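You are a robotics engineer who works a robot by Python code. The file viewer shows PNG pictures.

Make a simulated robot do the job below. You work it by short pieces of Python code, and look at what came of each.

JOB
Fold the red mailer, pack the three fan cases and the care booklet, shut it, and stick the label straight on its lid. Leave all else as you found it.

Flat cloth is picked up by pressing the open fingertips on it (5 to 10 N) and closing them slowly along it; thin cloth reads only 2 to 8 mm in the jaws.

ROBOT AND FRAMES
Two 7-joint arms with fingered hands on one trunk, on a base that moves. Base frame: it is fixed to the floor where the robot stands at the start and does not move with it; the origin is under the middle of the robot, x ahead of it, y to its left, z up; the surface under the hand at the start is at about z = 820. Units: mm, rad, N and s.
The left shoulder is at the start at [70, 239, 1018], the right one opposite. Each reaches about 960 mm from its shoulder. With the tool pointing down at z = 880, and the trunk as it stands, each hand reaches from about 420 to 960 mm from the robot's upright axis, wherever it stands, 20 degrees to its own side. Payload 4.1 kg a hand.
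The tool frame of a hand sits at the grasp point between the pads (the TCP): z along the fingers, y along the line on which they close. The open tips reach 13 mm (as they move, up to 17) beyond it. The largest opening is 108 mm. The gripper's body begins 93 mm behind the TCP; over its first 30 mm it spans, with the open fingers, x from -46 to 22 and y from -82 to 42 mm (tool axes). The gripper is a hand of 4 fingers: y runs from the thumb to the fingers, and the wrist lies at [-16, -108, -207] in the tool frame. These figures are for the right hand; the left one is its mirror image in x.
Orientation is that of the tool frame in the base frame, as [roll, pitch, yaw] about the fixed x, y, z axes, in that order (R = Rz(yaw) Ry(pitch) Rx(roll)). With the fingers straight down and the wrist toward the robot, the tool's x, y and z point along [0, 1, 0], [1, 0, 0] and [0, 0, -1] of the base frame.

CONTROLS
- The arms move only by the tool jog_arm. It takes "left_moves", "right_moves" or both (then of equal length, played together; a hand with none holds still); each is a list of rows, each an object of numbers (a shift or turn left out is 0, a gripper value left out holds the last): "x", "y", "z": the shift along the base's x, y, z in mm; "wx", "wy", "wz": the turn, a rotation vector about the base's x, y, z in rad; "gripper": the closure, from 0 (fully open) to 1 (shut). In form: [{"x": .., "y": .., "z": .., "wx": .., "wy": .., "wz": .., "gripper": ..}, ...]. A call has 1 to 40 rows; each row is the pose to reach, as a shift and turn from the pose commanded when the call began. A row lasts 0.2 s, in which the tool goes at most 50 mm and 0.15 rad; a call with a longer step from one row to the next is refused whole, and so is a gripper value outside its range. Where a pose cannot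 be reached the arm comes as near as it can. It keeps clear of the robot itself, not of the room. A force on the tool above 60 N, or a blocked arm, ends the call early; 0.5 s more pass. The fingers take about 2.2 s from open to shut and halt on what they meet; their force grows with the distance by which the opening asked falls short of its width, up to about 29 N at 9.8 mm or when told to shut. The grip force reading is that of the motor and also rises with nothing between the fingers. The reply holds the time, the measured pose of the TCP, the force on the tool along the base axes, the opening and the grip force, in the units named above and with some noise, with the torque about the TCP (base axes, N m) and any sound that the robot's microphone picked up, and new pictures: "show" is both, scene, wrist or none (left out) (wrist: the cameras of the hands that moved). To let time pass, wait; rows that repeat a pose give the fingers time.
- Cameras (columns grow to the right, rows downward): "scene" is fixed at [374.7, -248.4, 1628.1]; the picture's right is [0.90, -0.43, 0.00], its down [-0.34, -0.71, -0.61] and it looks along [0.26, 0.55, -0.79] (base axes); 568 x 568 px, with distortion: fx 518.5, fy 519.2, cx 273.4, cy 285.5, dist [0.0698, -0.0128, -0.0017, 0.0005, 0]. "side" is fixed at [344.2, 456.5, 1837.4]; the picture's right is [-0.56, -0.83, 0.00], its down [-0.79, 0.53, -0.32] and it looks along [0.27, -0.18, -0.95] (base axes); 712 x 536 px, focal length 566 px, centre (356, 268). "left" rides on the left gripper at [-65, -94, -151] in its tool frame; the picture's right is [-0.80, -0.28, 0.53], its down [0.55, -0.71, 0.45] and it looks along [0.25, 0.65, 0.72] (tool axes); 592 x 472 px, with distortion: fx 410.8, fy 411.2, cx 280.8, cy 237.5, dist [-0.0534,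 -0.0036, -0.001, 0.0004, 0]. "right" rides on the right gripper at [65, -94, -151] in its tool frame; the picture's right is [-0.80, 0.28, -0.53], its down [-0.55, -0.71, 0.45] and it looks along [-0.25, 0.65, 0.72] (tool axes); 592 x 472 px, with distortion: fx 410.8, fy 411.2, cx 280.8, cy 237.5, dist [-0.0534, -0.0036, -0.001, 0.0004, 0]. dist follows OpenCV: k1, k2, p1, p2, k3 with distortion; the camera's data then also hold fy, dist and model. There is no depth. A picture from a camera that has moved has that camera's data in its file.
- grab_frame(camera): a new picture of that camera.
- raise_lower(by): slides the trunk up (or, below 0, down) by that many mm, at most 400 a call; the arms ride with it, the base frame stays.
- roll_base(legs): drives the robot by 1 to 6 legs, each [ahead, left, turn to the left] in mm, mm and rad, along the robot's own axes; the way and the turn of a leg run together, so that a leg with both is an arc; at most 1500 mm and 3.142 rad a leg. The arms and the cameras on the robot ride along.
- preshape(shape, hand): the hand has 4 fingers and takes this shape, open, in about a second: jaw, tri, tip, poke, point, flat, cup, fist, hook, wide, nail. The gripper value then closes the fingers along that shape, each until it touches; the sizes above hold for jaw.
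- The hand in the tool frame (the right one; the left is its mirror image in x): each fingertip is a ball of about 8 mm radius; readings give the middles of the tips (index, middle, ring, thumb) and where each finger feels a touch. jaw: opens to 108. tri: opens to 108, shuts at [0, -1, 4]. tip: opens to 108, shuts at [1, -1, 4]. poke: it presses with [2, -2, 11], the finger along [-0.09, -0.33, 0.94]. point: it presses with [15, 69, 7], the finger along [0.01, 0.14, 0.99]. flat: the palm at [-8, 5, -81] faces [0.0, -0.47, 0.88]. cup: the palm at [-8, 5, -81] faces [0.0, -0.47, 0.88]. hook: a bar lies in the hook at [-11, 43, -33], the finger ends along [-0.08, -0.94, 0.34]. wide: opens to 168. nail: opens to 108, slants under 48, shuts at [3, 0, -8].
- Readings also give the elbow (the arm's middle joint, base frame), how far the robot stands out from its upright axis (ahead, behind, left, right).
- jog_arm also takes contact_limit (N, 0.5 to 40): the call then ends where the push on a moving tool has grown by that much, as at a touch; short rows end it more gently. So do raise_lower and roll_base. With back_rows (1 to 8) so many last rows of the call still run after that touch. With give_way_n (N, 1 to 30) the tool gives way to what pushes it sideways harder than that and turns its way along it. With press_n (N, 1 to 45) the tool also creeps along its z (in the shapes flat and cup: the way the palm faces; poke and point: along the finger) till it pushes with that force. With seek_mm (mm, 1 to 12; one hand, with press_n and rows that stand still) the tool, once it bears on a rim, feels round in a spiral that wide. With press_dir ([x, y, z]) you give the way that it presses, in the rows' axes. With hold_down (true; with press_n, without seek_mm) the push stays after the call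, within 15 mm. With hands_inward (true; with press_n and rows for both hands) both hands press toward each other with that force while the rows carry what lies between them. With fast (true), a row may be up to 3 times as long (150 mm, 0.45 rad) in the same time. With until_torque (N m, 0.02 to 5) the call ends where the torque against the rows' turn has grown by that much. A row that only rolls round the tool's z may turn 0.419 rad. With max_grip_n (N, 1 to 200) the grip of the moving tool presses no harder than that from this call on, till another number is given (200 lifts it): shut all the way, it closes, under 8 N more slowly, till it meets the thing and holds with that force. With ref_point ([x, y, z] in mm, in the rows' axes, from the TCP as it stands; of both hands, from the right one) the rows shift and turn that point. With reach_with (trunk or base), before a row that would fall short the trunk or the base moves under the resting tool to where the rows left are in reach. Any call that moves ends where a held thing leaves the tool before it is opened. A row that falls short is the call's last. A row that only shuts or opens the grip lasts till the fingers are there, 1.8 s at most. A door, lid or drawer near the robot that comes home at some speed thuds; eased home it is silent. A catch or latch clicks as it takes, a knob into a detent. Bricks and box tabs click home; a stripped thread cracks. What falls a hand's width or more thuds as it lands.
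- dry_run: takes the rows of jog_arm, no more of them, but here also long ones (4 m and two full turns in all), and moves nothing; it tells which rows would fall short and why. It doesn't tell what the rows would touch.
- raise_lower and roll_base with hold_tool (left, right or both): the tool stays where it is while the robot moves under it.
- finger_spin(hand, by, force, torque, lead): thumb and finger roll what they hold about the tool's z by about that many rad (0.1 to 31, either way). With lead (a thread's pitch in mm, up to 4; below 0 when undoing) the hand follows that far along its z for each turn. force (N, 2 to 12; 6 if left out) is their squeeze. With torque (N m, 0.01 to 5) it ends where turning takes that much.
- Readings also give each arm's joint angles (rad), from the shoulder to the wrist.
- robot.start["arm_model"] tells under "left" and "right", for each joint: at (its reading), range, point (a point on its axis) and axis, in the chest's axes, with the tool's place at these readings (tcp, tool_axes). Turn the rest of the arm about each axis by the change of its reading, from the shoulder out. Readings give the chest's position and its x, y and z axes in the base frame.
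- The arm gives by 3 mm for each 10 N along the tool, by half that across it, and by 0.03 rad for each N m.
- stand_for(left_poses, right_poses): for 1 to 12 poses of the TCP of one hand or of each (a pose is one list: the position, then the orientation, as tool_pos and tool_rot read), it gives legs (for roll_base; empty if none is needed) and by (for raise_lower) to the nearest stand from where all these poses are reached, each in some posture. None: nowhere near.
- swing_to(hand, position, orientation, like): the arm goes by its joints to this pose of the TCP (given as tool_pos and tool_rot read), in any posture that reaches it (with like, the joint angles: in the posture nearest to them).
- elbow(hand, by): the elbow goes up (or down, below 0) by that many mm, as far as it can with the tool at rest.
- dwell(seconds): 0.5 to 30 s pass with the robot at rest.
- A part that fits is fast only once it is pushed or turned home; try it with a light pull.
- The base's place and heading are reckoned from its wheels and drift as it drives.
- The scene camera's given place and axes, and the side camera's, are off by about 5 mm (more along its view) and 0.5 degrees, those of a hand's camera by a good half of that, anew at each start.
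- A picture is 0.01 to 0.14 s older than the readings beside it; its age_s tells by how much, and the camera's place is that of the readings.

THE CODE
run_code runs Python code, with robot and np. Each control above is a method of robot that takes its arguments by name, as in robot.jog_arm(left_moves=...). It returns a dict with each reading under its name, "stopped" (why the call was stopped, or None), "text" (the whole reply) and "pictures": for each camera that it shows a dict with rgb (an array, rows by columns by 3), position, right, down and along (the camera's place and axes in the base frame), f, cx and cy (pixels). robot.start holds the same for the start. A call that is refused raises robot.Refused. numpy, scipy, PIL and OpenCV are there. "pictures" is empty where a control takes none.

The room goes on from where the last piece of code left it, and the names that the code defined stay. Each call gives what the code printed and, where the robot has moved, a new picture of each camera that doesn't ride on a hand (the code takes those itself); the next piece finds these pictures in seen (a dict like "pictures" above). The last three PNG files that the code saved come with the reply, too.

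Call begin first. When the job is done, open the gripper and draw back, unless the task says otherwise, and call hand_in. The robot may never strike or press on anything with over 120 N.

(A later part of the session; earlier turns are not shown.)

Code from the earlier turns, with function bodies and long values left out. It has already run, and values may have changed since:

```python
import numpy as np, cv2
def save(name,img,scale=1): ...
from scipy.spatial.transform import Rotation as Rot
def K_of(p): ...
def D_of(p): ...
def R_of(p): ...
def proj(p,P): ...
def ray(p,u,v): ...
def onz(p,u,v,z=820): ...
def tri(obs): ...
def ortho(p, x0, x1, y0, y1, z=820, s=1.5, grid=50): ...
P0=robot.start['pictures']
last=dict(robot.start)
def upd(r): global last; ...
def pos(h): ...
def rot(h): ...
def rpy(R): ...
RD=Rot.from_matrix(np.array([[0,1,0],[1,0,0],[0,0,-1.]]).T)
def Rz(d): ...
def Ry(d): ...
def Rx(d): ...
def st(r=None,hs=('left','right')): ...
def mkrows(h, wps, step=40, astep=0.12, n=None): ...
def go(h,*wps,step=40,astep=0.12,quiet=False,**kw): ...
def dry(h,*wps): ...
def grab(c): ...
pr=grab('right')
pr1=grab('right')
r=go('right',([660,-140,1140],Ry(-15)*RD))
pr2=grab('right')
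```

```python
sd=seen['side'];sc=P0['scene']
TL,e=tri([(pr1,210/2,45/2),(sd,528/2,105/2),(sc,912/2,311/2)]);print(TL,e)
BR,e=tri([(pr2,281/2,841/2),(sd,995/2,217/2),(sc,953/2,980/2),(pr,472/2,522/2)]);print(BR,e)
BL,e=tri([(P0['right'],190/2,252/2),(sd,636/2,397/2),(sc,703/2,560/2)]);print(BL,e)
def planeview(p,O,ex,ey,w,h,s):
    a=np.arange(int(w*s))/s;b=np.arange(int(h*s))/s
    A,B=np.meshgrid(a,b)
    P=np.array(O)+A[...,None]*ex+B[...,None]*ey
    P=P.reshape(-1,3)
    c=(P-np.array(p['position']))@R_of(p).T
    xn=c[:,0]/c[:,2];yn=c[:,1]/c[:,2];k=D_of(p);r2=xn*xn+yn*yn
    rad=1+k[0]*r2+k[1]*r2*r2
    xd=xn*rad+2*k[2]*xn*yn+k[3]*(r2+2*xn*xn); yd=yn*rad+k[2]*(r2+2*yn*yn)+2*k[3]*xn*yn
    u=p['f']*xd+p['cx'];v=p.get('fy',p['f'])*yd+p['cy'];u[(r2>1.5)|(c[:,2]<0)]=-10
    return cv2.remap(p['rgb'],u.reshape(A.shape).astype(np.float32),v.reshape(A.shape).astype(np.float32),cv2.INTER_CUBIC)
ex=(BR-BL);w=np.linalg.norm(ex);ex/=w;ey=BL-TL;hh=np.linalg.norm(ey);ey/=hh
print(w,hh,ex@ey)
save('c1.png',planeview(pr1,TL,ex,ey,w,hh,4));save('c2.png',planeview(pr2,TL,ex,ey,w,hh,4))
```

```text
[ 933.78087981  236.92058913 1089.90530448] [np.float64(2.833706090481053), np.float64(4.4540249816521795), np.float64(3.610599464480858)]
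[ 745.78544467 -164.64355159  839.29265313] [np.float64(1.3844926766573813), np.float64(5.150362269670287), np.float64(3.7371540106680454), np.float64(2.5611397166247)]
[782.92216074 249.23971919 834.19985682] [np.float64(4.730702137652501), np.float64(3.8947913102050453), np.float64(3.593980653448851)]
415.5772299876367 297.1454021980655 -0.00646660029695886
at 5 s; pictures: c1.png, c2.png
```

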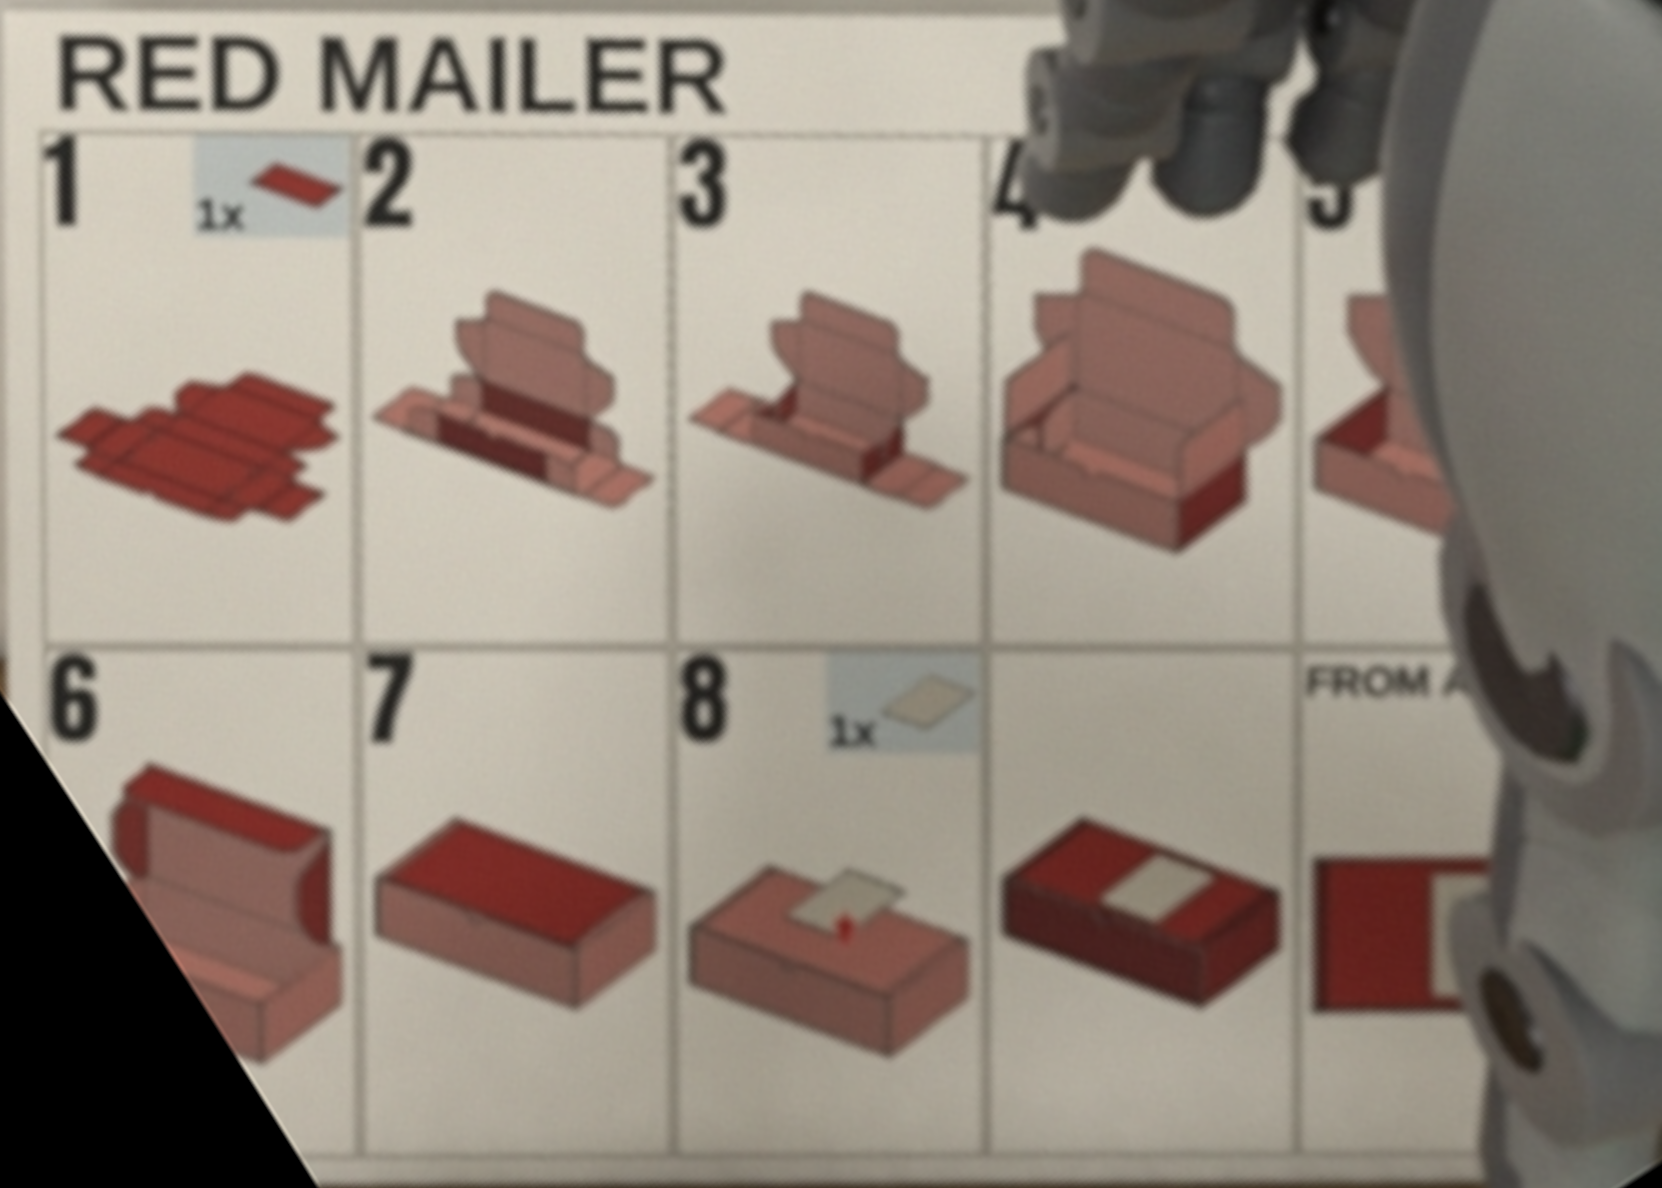

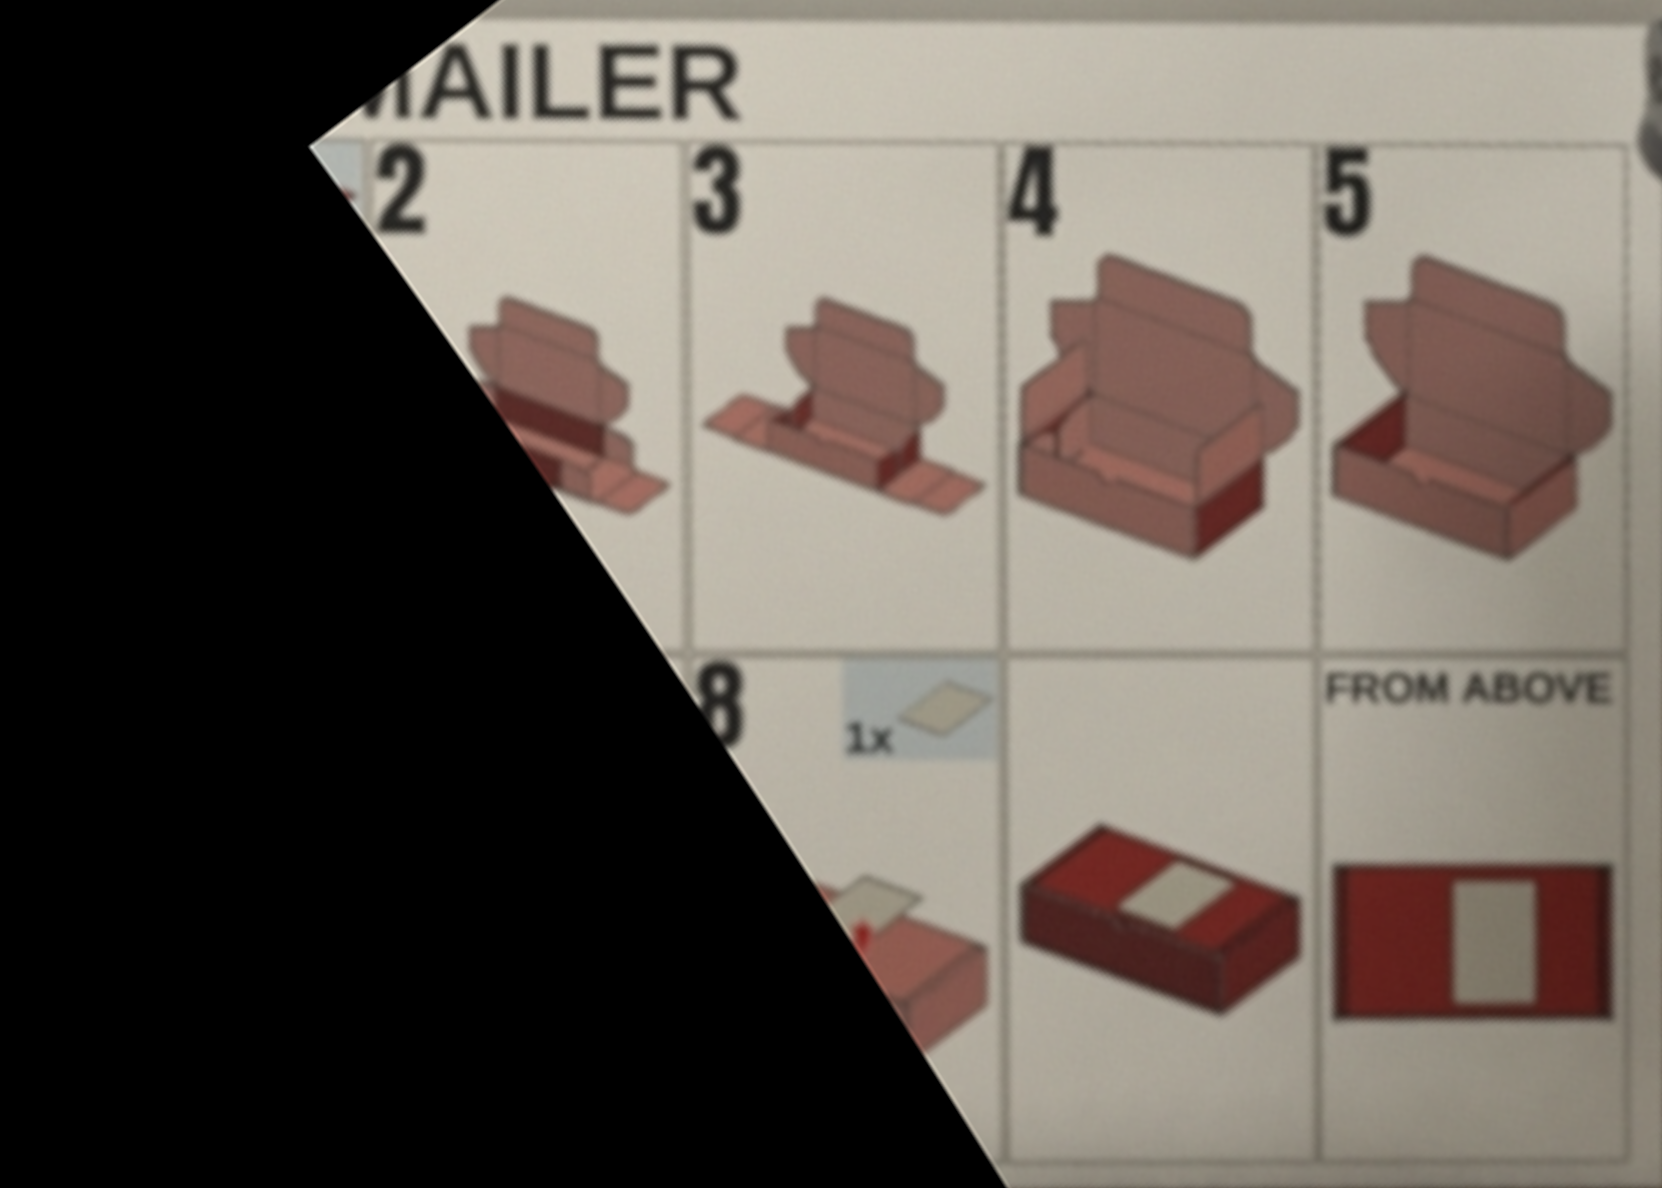

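```python
for uv in [(0,205),(60,193),(100,185),(135,172),(186,96),(135,105)]:
    print(uv,onz(sc,*uv,z=0).round())
for uv in [(307,97),(130,140),(400,215)]:
    print(uv,onz(sc,*uv,z=820).round())
for uv in [(460,450),(470,410),(545,365),(615,380),(490,535)]:
    print('base',uv,onz(sd,*uv,z=250).round())
for uv in [(235,485),(545,290)]:
    print('leg',uv,onz(sd,*uv,z=0).round())
save('o.png',ortho(sd,400,1020,-450,900,s=1.2))
```

```text
(0, 205) [  19. 1813.    0.]
(60, 193) [ 271. 1783.    0.]
(100, 185) [ 446. 1762.    0.]
(135, 172) [ 617. 1783.    0.]
(186, 96) [1047. 2270.    0.]
(135, 105) [ 773. 2304.    0.]
(307, 97) [1002.  858.  820.]
(130, 140) [518. 881. 820.]
(400, 215) [977. 373. 820.]
base (460, 450) [211. 212. 250.]
base (470, 410) [279. 126. 250.]
base (545, 365) [ 259. -123.  250.]
base (615, 380) [ 119. -257.  250.]
base (490, 535) [  4. 273. 250.]
leg (235, 485) [489. 801.   0.]
leg (545, 290) [ 441. -378.    0.]
at 5 s; pictures: o.png
```

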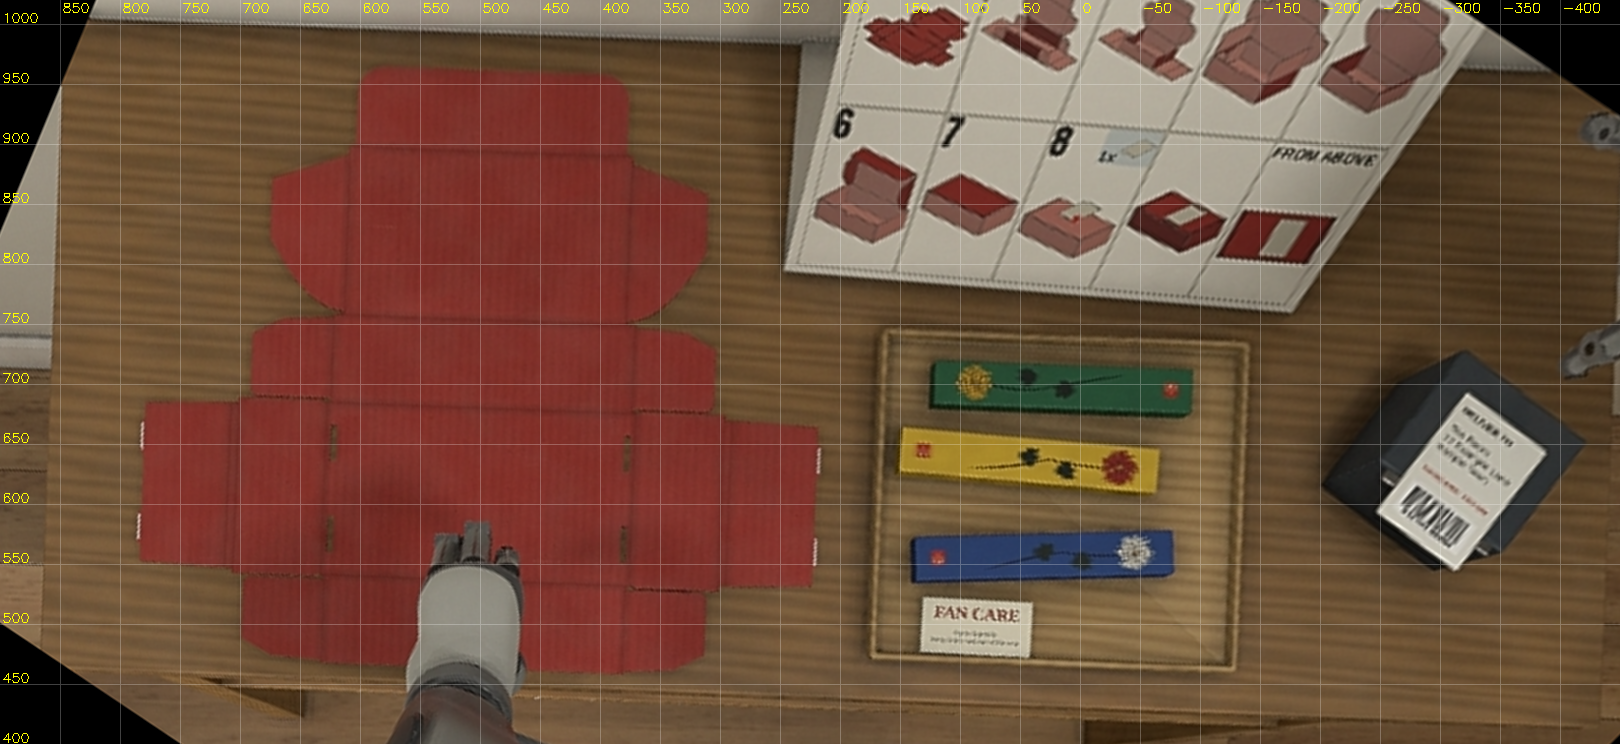

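```python
r=go('right',([540,-330,1050],RD))
pd1=grab('right');save('r1.png',pd1['rgb'],2)
r=go('right',([480,-300,980],Rz(-30)*Ry(-20)*RD))
pd2=grab('right');save('r2.png',pd2['rgb'],2)
r=go('right',([480,-200,1050],RD),([470,0,980],RD))
pt1=grab('right');save('r3.png',pt1['rgb'],2)
```

```text
t 7.8 stopped: None sound: []
  right [ 540.9 -329.3 1050.6] [ 1.798e+02 -1.000e-01  9.020e+01] F [0.0, -0.4, 0.1] gap 107.8 gf 0.0
t 9.5 stopped: None sound: []
  right [ 479.  -298.3  980.9] [160.3  -0.2  59.6] F [-0.1, 0.0, -0.5] gap 107.8 gf 0.0
t 12.4 stopped: None sound: []
  right [ 4.696e+02 -8.000e-01  9.797e+02] [-180.     0.2   90. ] F [-0.3, -0.2, -0.4] gap 107.8 gf 0.1
at 12 s; pictures: scene, side, r1.png, r2.png, r3.png
```

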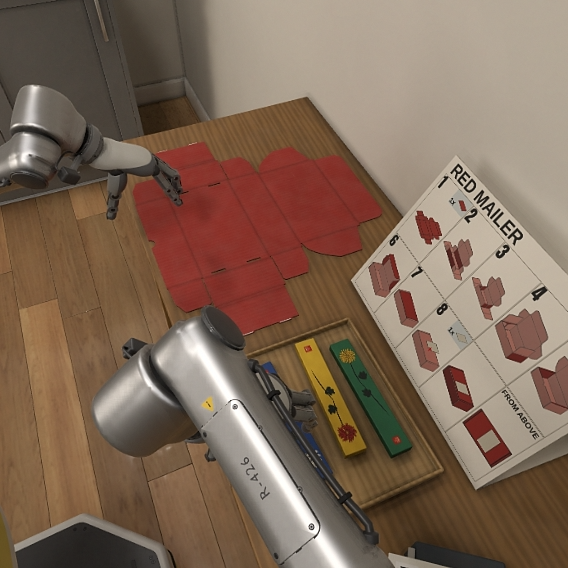

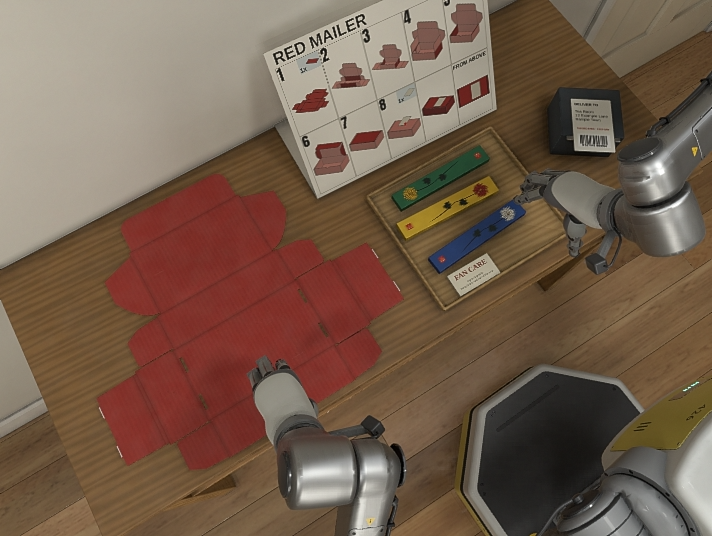

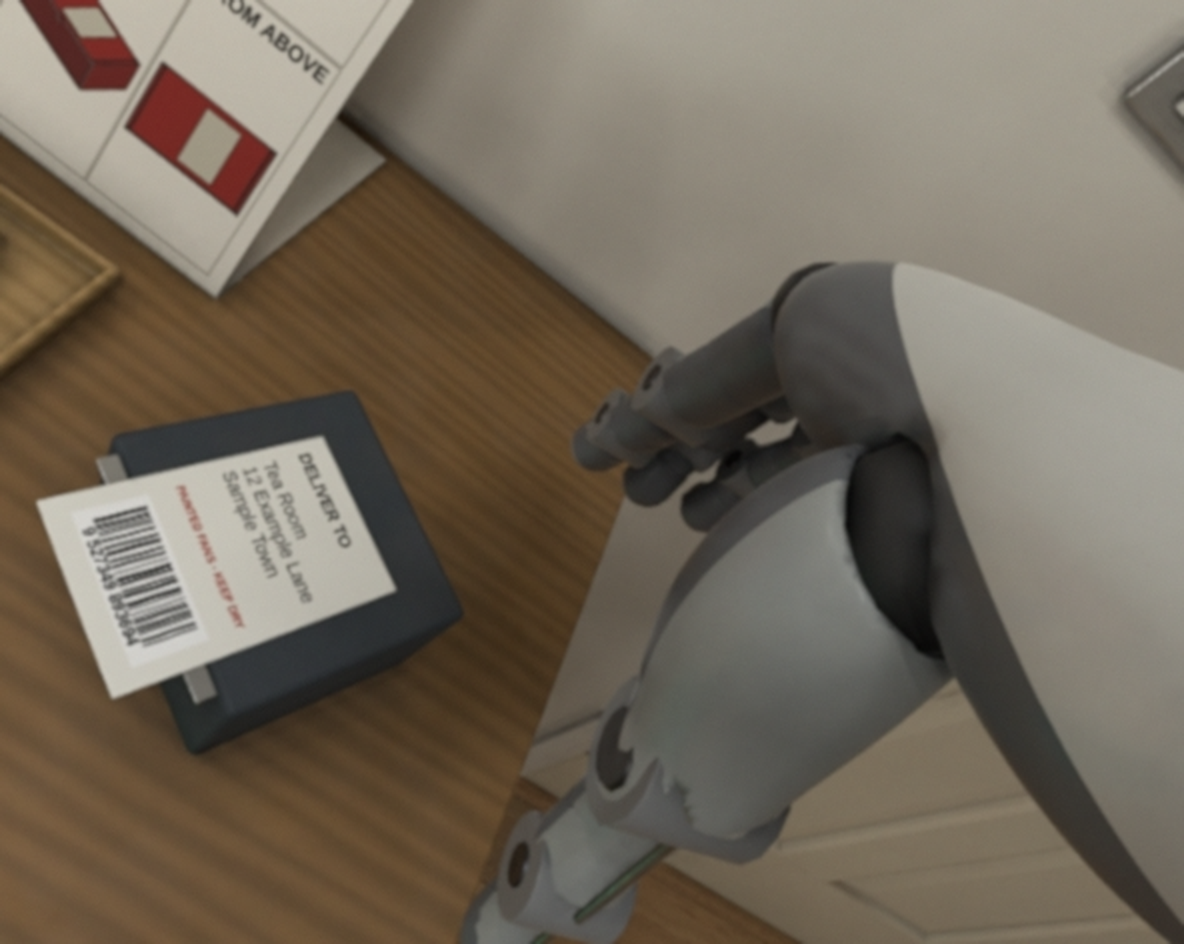

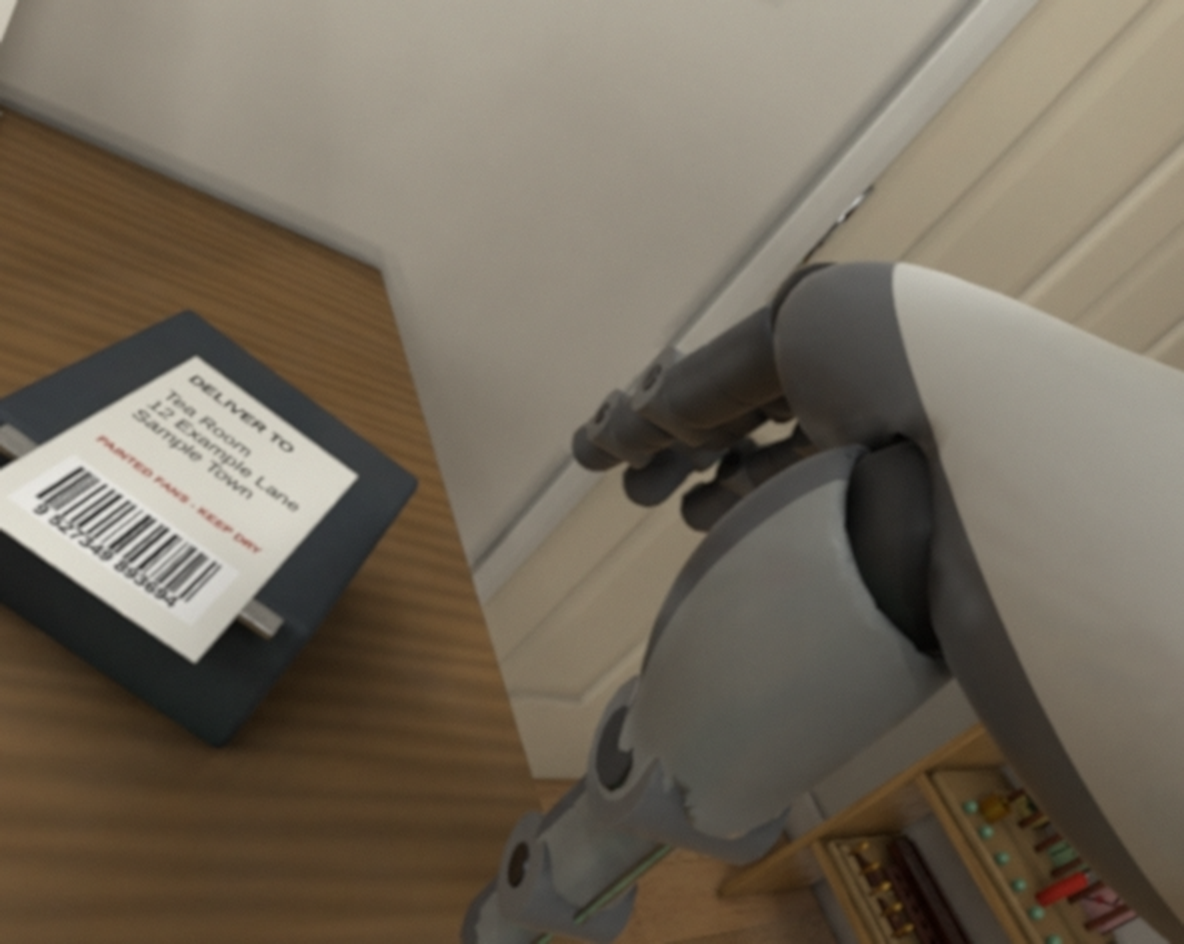

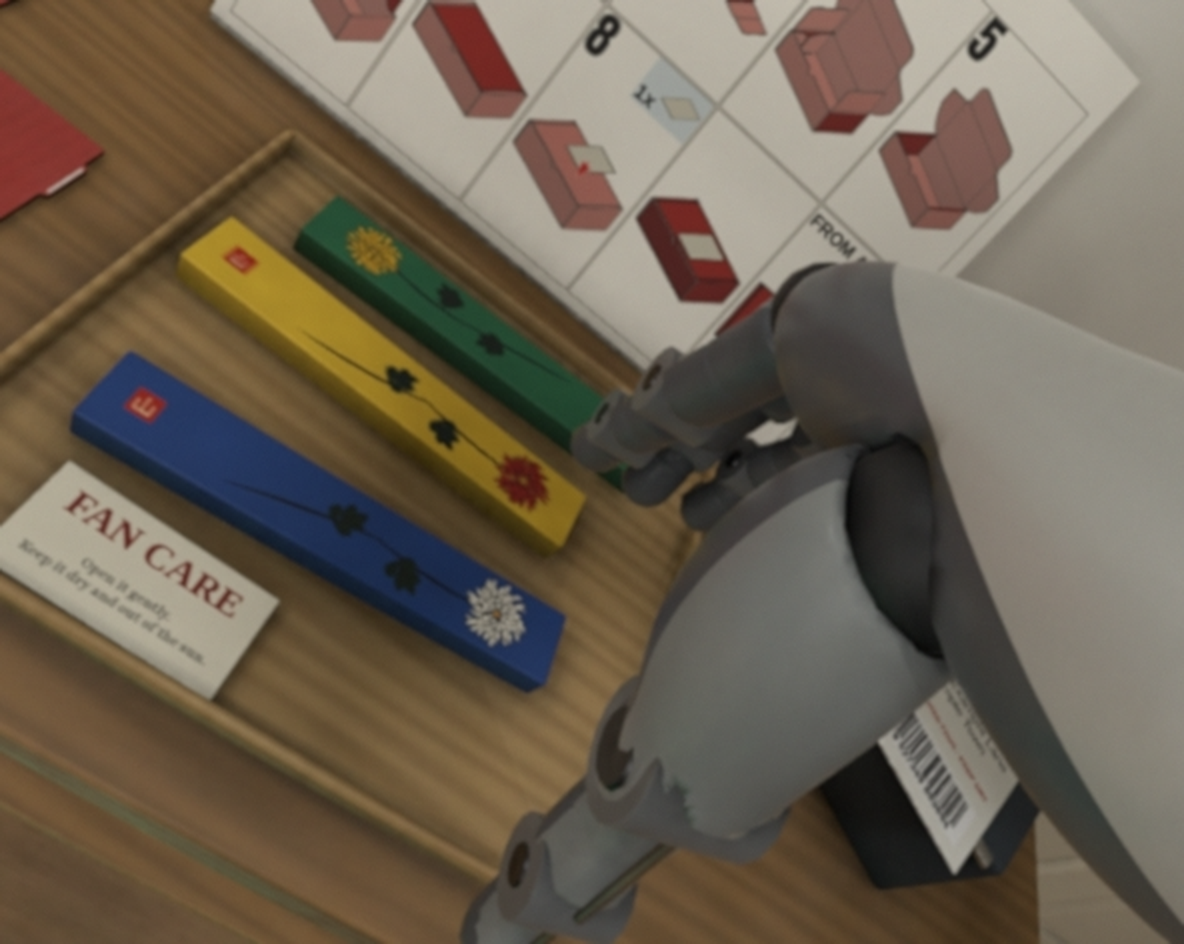

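```python
r=go('left',([463,400,1000],None))
r=upd(robot.raise_lower(by=100));st(r)
r=upd(robot.roll_base(legs=[[0,490,0]]));print(r['text'])
```

```text
t 13.6 stopped: None sound: []
  left [461.1 401.6 999.3] [-1.8e+02  1.0e-01  9.0e+01] F [-0.1, 0.0, -0.3] gap 107.6 gf 0.1
t 15.4 stopped: None sound: []
  left [ 463.1  401.7 1099.8] [-1.799e+02  1.000e-01  9.000e+01] F [0.0, 0.3, -0.6] gap 107.6 gf 0.0
  right [ 4.7140e+02 -1.0000e-01  1.0773e+03] [-180.     0.2   90. ] F [0.1, 0.2, -0.2] gap 107.8 gf 0.0
clock: 18.3
left_tool_pos: [466.5, 901.9, 1099.3]
left_tool_rot: [-3.14, 0.003, 1.569]
left_wrist_force: [0.0, 0.6, -0.2]
left_torque: [-0.02, -0.01, 0.02]
left_finger_gap: 107.6
left_finger_force: 0.0
left_shape: jaw
left_fingertips: [[-9.2, 61.1, 3.7], [9.4, 62.0, 3.4], [27.4, 62.0, -0.2], [7.6, -61.0, 2.3]]
left_joint angles: [0.236, 1.604, 0.374, 2.421, 1.532, -1.545, 0.923]
left_elbow: [130.1, 1118.7, 1149.5]
right_tool_pos: [473.1, 500.5, 1079.7]
right_tool_rot: [-3.141, 0.004, 1.569]
right_wrist_force: [0.3, 0.0, 1.1]
right_torque: [-0.01, -0.01, 0.03]
right_finger_gap: 107.8
right_finger_force: 0.1
right_shape: jaw
right_fingertips: [[9.0, 60.8, 4.1], [-9.8, 62.4, 4.2], [-28.4, 61.7, -0.2], [-7.2, -60.7, 2.8]]
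right_joint angles: [1.812, 0.77, -1.096, 2.051, -1.775, 1.735, -1.508]
right_elbow: [434.1, 157.3, 1281.9]
trunk travel left (down, up): [-625.0, 315.0]
robot x, y, heading: [1.7, 501.6, -0.001]
stands out: [552.0, 289.0, 694.0, 404.0]
chest position: [6.3, 505.5, 1118.3]
chest axes: [[1.0, -0.002, -0.0031], [0.002, 1.0, -0.0038], [0.0031, 0.0037, 1.0]]
at 18 s; pictures: scene, side
```

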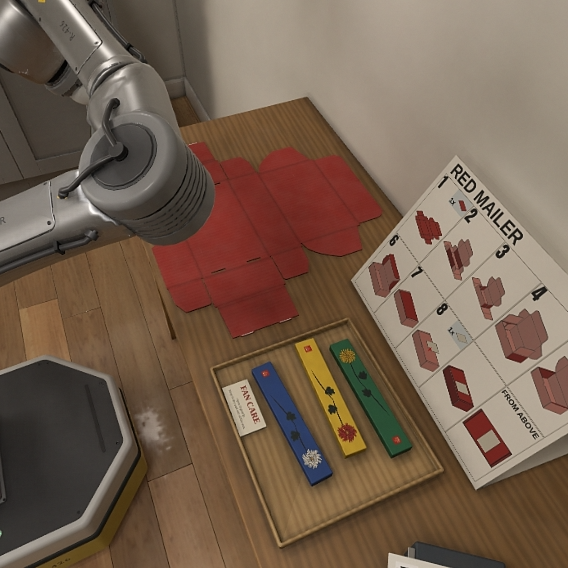

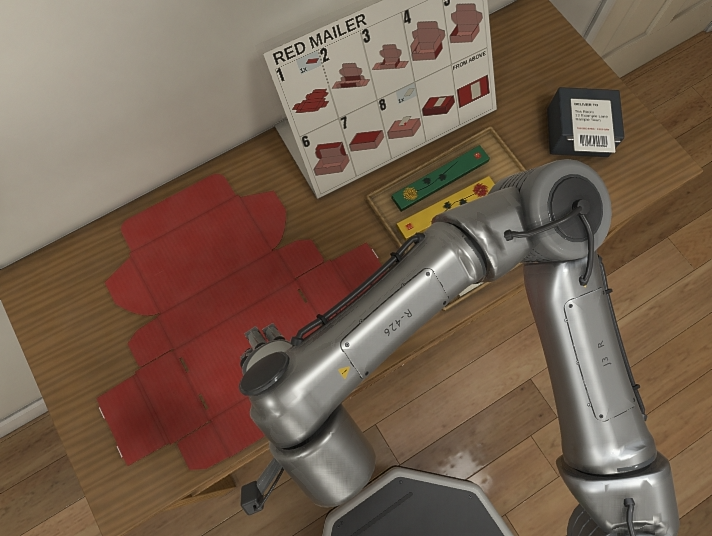

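```python
views=[]
def snap(h,name=None):
    upd(robot.dwell(seconds=0.5))
    p=grab(h); p['tp']=pos(h); p['tR']=rot(h); p['h']=h
    if name: save(name,p['rgb'],2)
    return p
for P,Rr in [([520,420,1000],RD),([500,560,930],RD),([500,330,930],RD),([700,420,960],RD),([560,250,1000],Rz(40)*RD)]:
    go('right',(P,Rr));views.append(snap('right'))
go('right',([520,150,1050],RD))
for P,Rr in [([520,600,1000],RD),([500,450,930],RD),([500,680,930],RD),([700,600,960],RD),([560,760,1000],Rz(-40)*RD)]:
    go('left',(P,Rr));views.append(snap('left'))
go('left',([520,880,1050],RD))
def mosaic(ims,nc):
    rows=[np.hstack(ims[i:i+nc]+[np.zeros_like(ims[0])]*(nc-len(ims[i:i+nc]))) for i in range(0,len(ims),nc)]
    return np.vstack(rows)
save('m1.png',mosaic([ortho(v,430,1000,180,830,s=1.0) for v in views[:5]],3))
save('m2.png',mosaic([ortho(v,430,1000,180,830,s=1.0) for v in views[5:]],3))
```

```text
t 19.6 stopped: None sound: []
  right [520.  419.6 998.2] [-180.     0.2   89.9] F [0.1, 0.5, 0.4] gap 107.8 gf 0.2
t 21.4 stopped: None sound: []
  right [500.  560.3 931.4] [-179.9    0.3   90.1] F [-0.8, 0.4, -0.4] gap 107.8 gf 0.1
t 23.6 stopped: None sound: []
  right [500.  330.8 929.2] [180.   -0.2  90. ] F [-0.2, 0.6, 0.1] gap 107.8 gf 0.0
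t 26.3 stopped: None sound: []
  right [700.1 422.4 959. ] [-1.797e+02 -1.000e-01  9.000e+01] F [-0.3, 1.0, -1.0] gap 107.9 gf 0.1
t 29.2 stopped: None sound: []
  right [570.7 260.9 998.4] [-179.9   -0.3  127.3] F [0.4, 0.6, 0.5] gap 107.9 gf 0.1
t 31.6 stopped: None sound: []
  right [ 520.4  151.4 1050.9] [-180.     0.2   89.7] F [0.3, 0.3, -0.4] gap 107.9 gf 0.0
t 35.9 stopped: None sound: []
  left [ 510.1  638.3 1012.4] [-1.799e+02 -1.000e-01  8.990e+01] F [-0.7, -0.1, -0.5] gap 107.6 gf 0.0
t 36.7 stopped: None sound: []
  left [ 510.   635.9 1012.6] [-1.799e+02 -1.000e-01  8.990e+01] F [0.3, 0.3, 0.6] gap 107.6 gf 0.0
t 38.9 stopped: None sound: []
  left [499.8 679.8 930.5] [-1.799e+02 -1.000e-01  8.990e+01] F [0.2, 1.3, -0.4] gap 107.8 gf 0.2
t 40.2 stopped: None sound: []
  left [517.  672.3 933.5] [179.9   0.6  89.9] F [0.3, 0.3, 0.2] gap 107.8 gf 0.1
t 43.0 stopped: None sound: []
  left [558.8 759.8 998.9] [1.80e+02 1.00e-01 5.02e+01] F [1.2, -0.7, 0.1] gap 107.8 gf 0.0
t 45.3 stopped: None sound: []
  left [ 521.8  879.4 1049.9] [-180.    -0.2   89.8] F [0.1, 0.1, -0.2] gap 107.8 gf 0.0
at 45 s; pictures: scene, side, m1.png, m2.png
```

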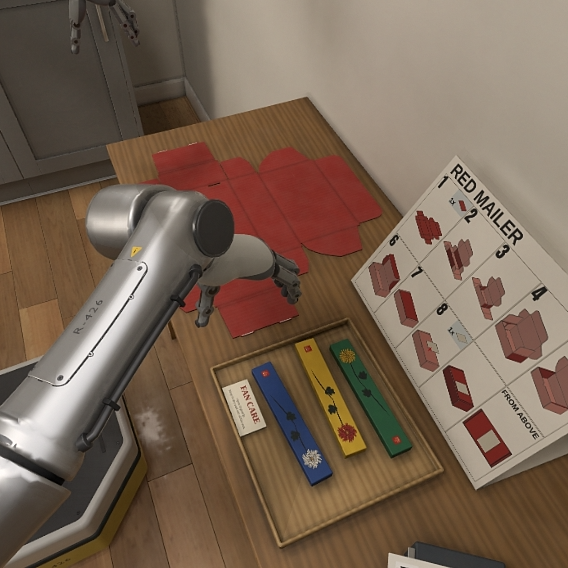

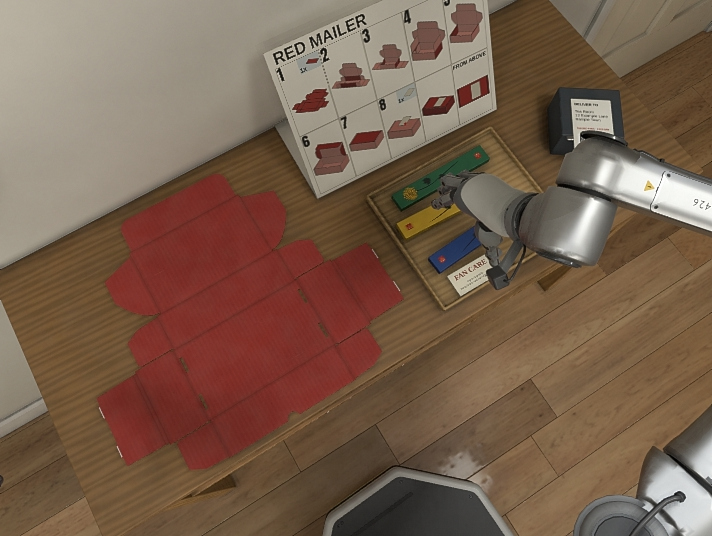

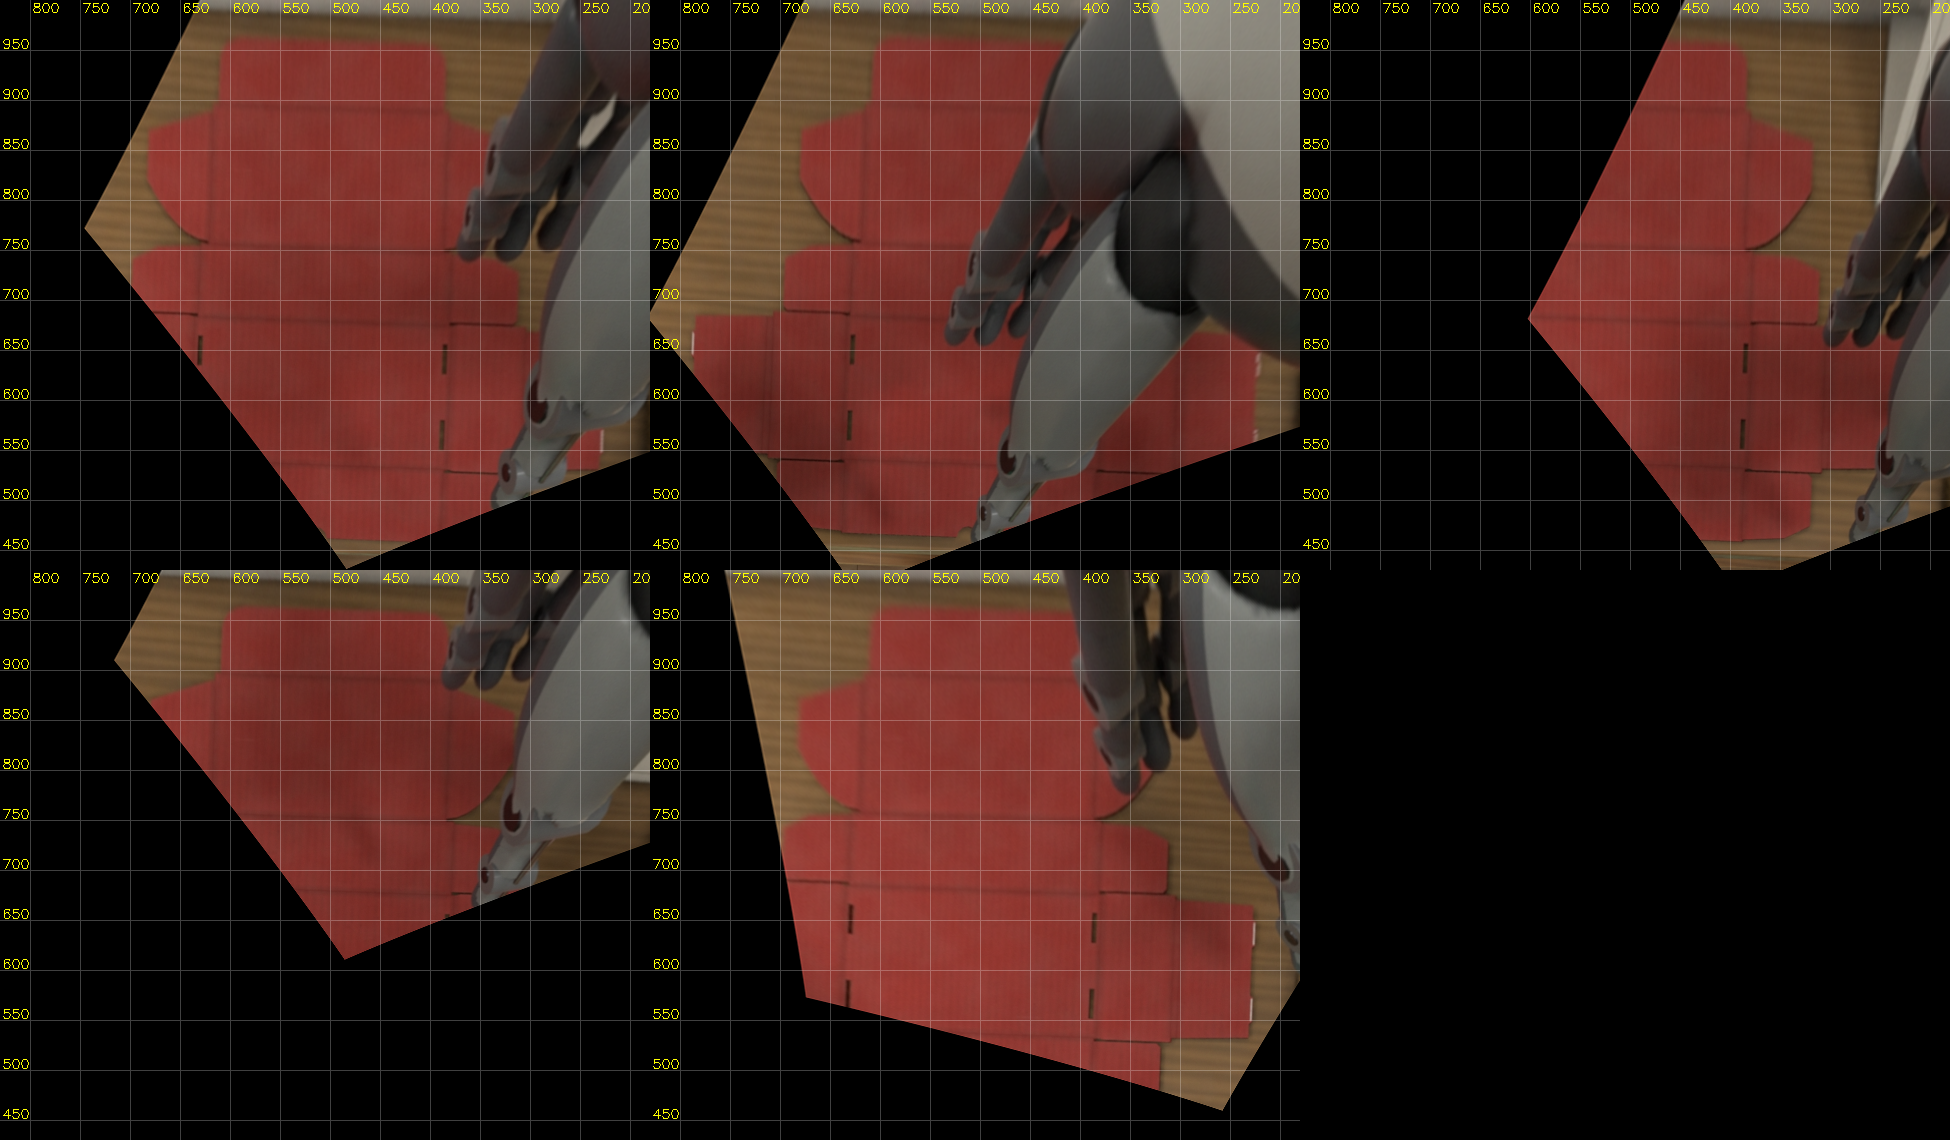

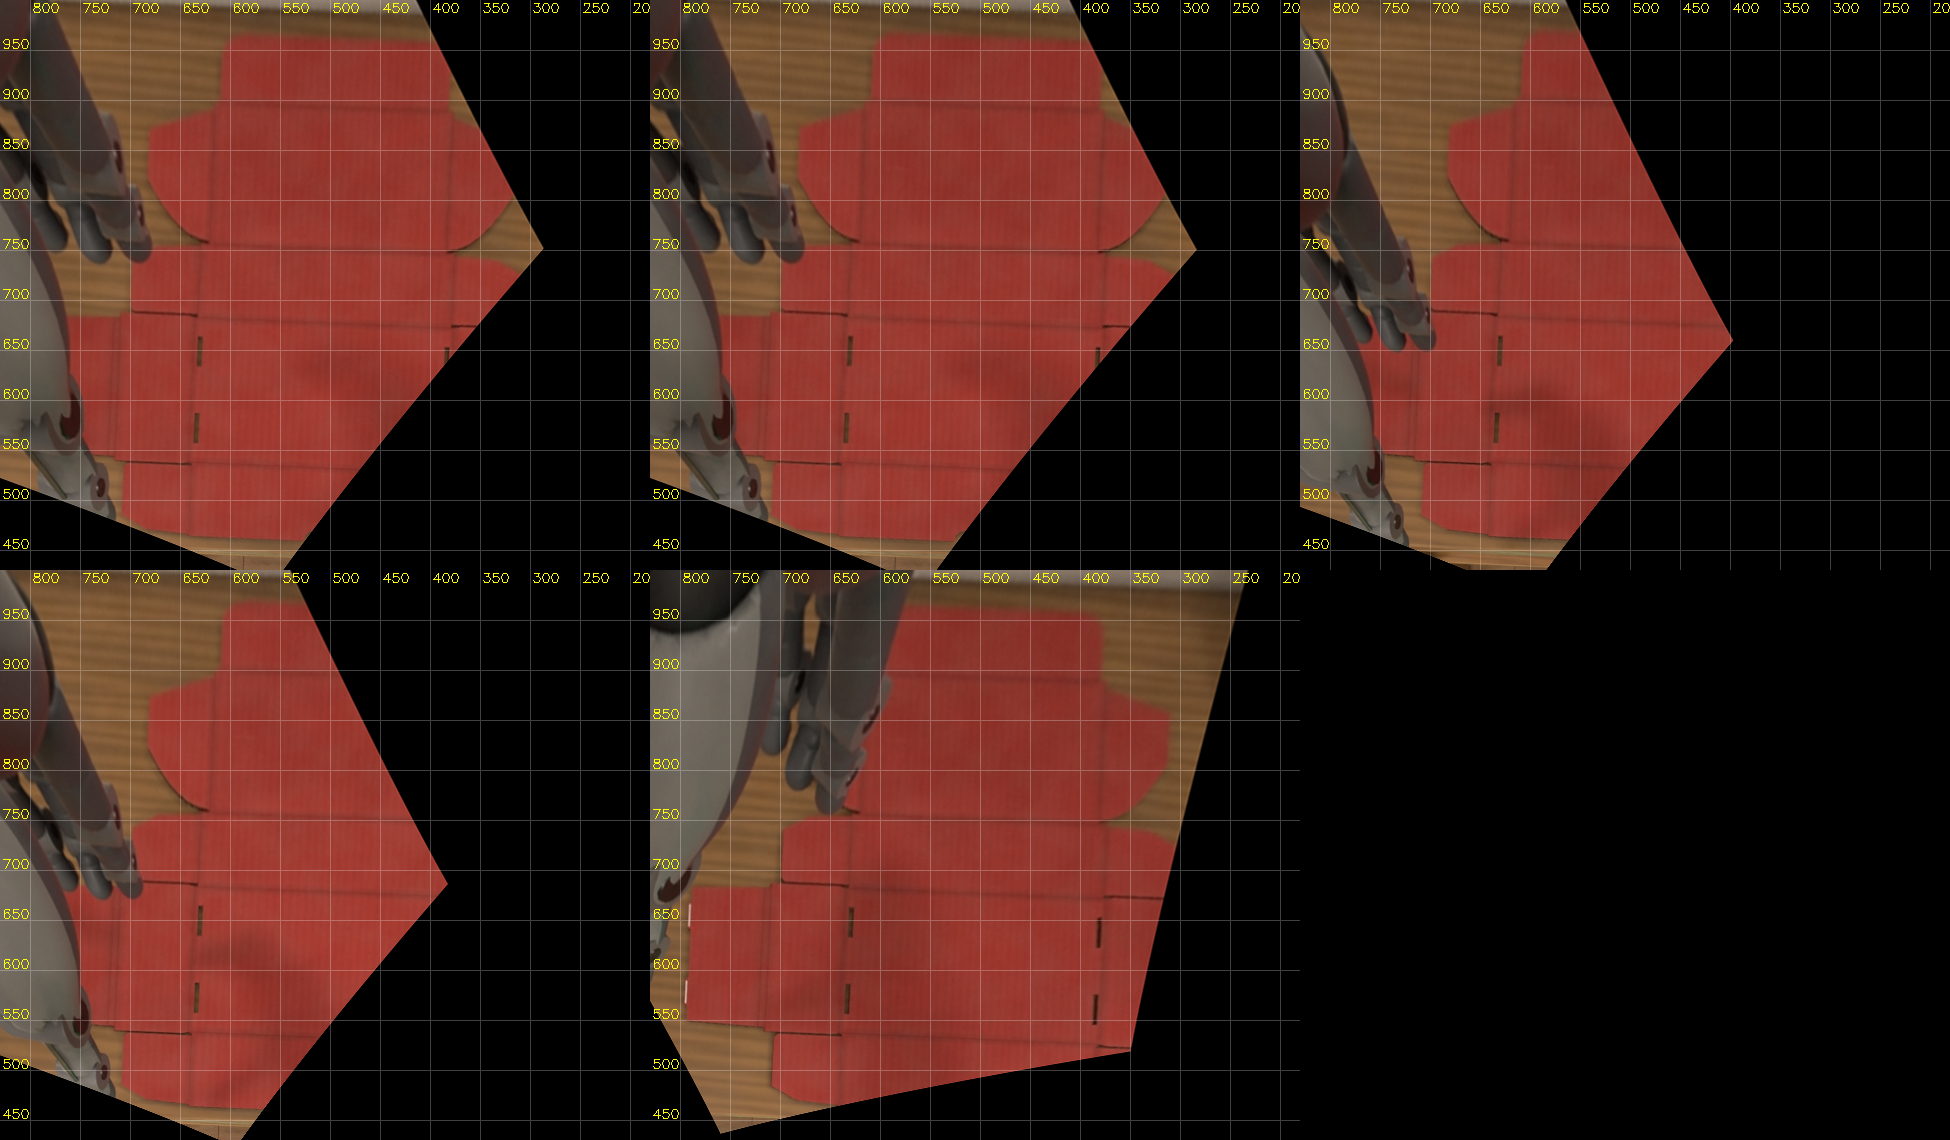

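```python
AM=robot.start['arm_model']
def chest(r=None):
    r=r or last
    return np.array(r['chest position'],float),np.array(r['chest axes'],float).T
def fk(h,q,ch=None):
    m=AM[h];c,Rc=ch or chest()
    Rm=np.eye(3);t=np.zeros(3);pts=[];axs=[]
    for i in range(7):
        p=np.array(m['point'][i]);a=np.array(m['axis'][i]);a=a/np.linalg.norm(a)
        pts.append(c+Rc@(Rm@p+t));axs.append(Rc@Rm@a)
        Ri=Rot.from_rotvec(a*(q[i]-m['at'][i])).as_matrix()
        t=Rm@(p-Ri@p)+t;Rm=Rm@Ri
    P=c+Rc@(Rm@np.array(m['tcp'])+t);Rt=Rc@Rm@np.array(m['tool_axes']).T
    return P,Rt,np.array(pts),np.array(axs)
for h in('left','right'):
    P,Rt,pts,axs=fk(h,last[h+'_joint angles']);print(h,last[h+'_joint angles'],P.round(1),pos(h),pts.round(0))
dry('left',([500,450,930],RD))
dry('left',([700,600,960],RD))
print(last['text'])
```

```text
left [-0.41, 2.037, 0.539, 2.335, 1.396, -0.939, 1.063] [ 519.1  877.6 1052.6] [ 521.8  879.4 1049.9] [[  73.  665. 1118.]
 [  65.  738. 1120.]
 [  72.  841. 1171.]
 [ 122. 1077. 1291.]
 [ 215. 1020. 1278.]
 [ 410.  893. 1259.]
 [ 444.  893. 1216.]]
right [1.211, 1.73, -0.892, 2.061, -1.642, 1.199, -2.403] [ 517.6  148.4 1051.1] [ 522.2  149.5 1050.6] [[  72.  334. 1118.]
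 [  93.  264. 1131.]
 [ 107.  154. 1159.]
 [ 172.  -98. 1233.]
 [ 271.  -56. 1257.]
 [ 409.  133. 1258.]
 [ 442.  133. 1214.]]
left hand would fall short: row 3, 4, 5 (row 3: joint 1, 2 at its end (1 is at the shoulder); short by 25.0 mm and 0.0 rad; another posture of the arm reaches the last pose; with reach_with the robot looks for a place from which the rows are in reach)
left fingertips at the last pose, as now bent (base frame): [[560.0, 442.0, 926.0], [561.0, 461.0, 926.0], [561.0, 479.0, 930.0], [438.0, 457.0, 928.0]]
left hand would fall short: row 3, 4 (row 3: joint 1, 2 at its end (1 is at the shoulder); short by 49.0 mm and 0.0 rad; another posture of the arm reaches the last pose; with reach_with the robot looks for a place from which the rows are in reach)
left fingertips at the last pose, as now bent (base frame): [[760.0, 592.0, 956.0], [761.0, 611.0, 956.0], [761.0, 629.0, 960.0], [638.0, 607.0, 958.0]]
clock: 45.3
left_tool_pos: [521.8, 879.4, 1049.9]
left_tool_rot: [-3.141, -0.003, 1.568]
left_wrist_force: [0.1, 0.1, -0.2]
left_torque: [-0.01, -0.03, 0.01]
left_finger_gap: 107.8
left_finger_force: 0.0
left_shape: jaw
left_fingertips: [[-9.2, 61.1, 3.7], [9.4, 62.0, 3.4], [27.4, 62.0, -0.2], [7.6, -61.0, 2.3]]
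left_joint angles: [-0.41, 2.037, 0.539, 2.335, 1.396, -0.939, 1.063]
left_elbow: [119.8, 1080.1, 1290.3]
right_tool_pos: [522.2, 149.5, 1050.6]
right_tool_rot: [-3.139, 0.004, 1.568]
right_wrist_force: [0.3, -0.1, -0.4]
right_torque: [-0.03, -0.02, 0.01]
right_finger_gap: 107.9
right_finger_force: 0.0
right_shape: jaw
right_fingertips: [[9.0, 60.8, 4.1], [-9.8, 62.4, 4.2], [-28.4, 61.7, -0.2], [-7.2, -60.7, 2.8]]
right_joint angles: [1.211, 1.73, -0.892, 2.061, -1.642, 1.199, -2.403]
right_elbow: [172.5, -97.4, 1235.5]
left joints allow a turn about the tool's z of: [2.967, -2.094]
trunk travel left (down, up): [-625.0, 315.0]
robot x, y, heading: [1.7, 501.1, -0.001]
stands out: [600.0, 289.0, 663.0, 676.0]
chest position: [6.3, 501.5, 1117.6]
chest axes: [[1.0, -0.002, -0.0027], [0.002, 1.0, 0.0002], [0.0027, -0.0002, 1.0]]
at 45 s; pictures: scene, side
```

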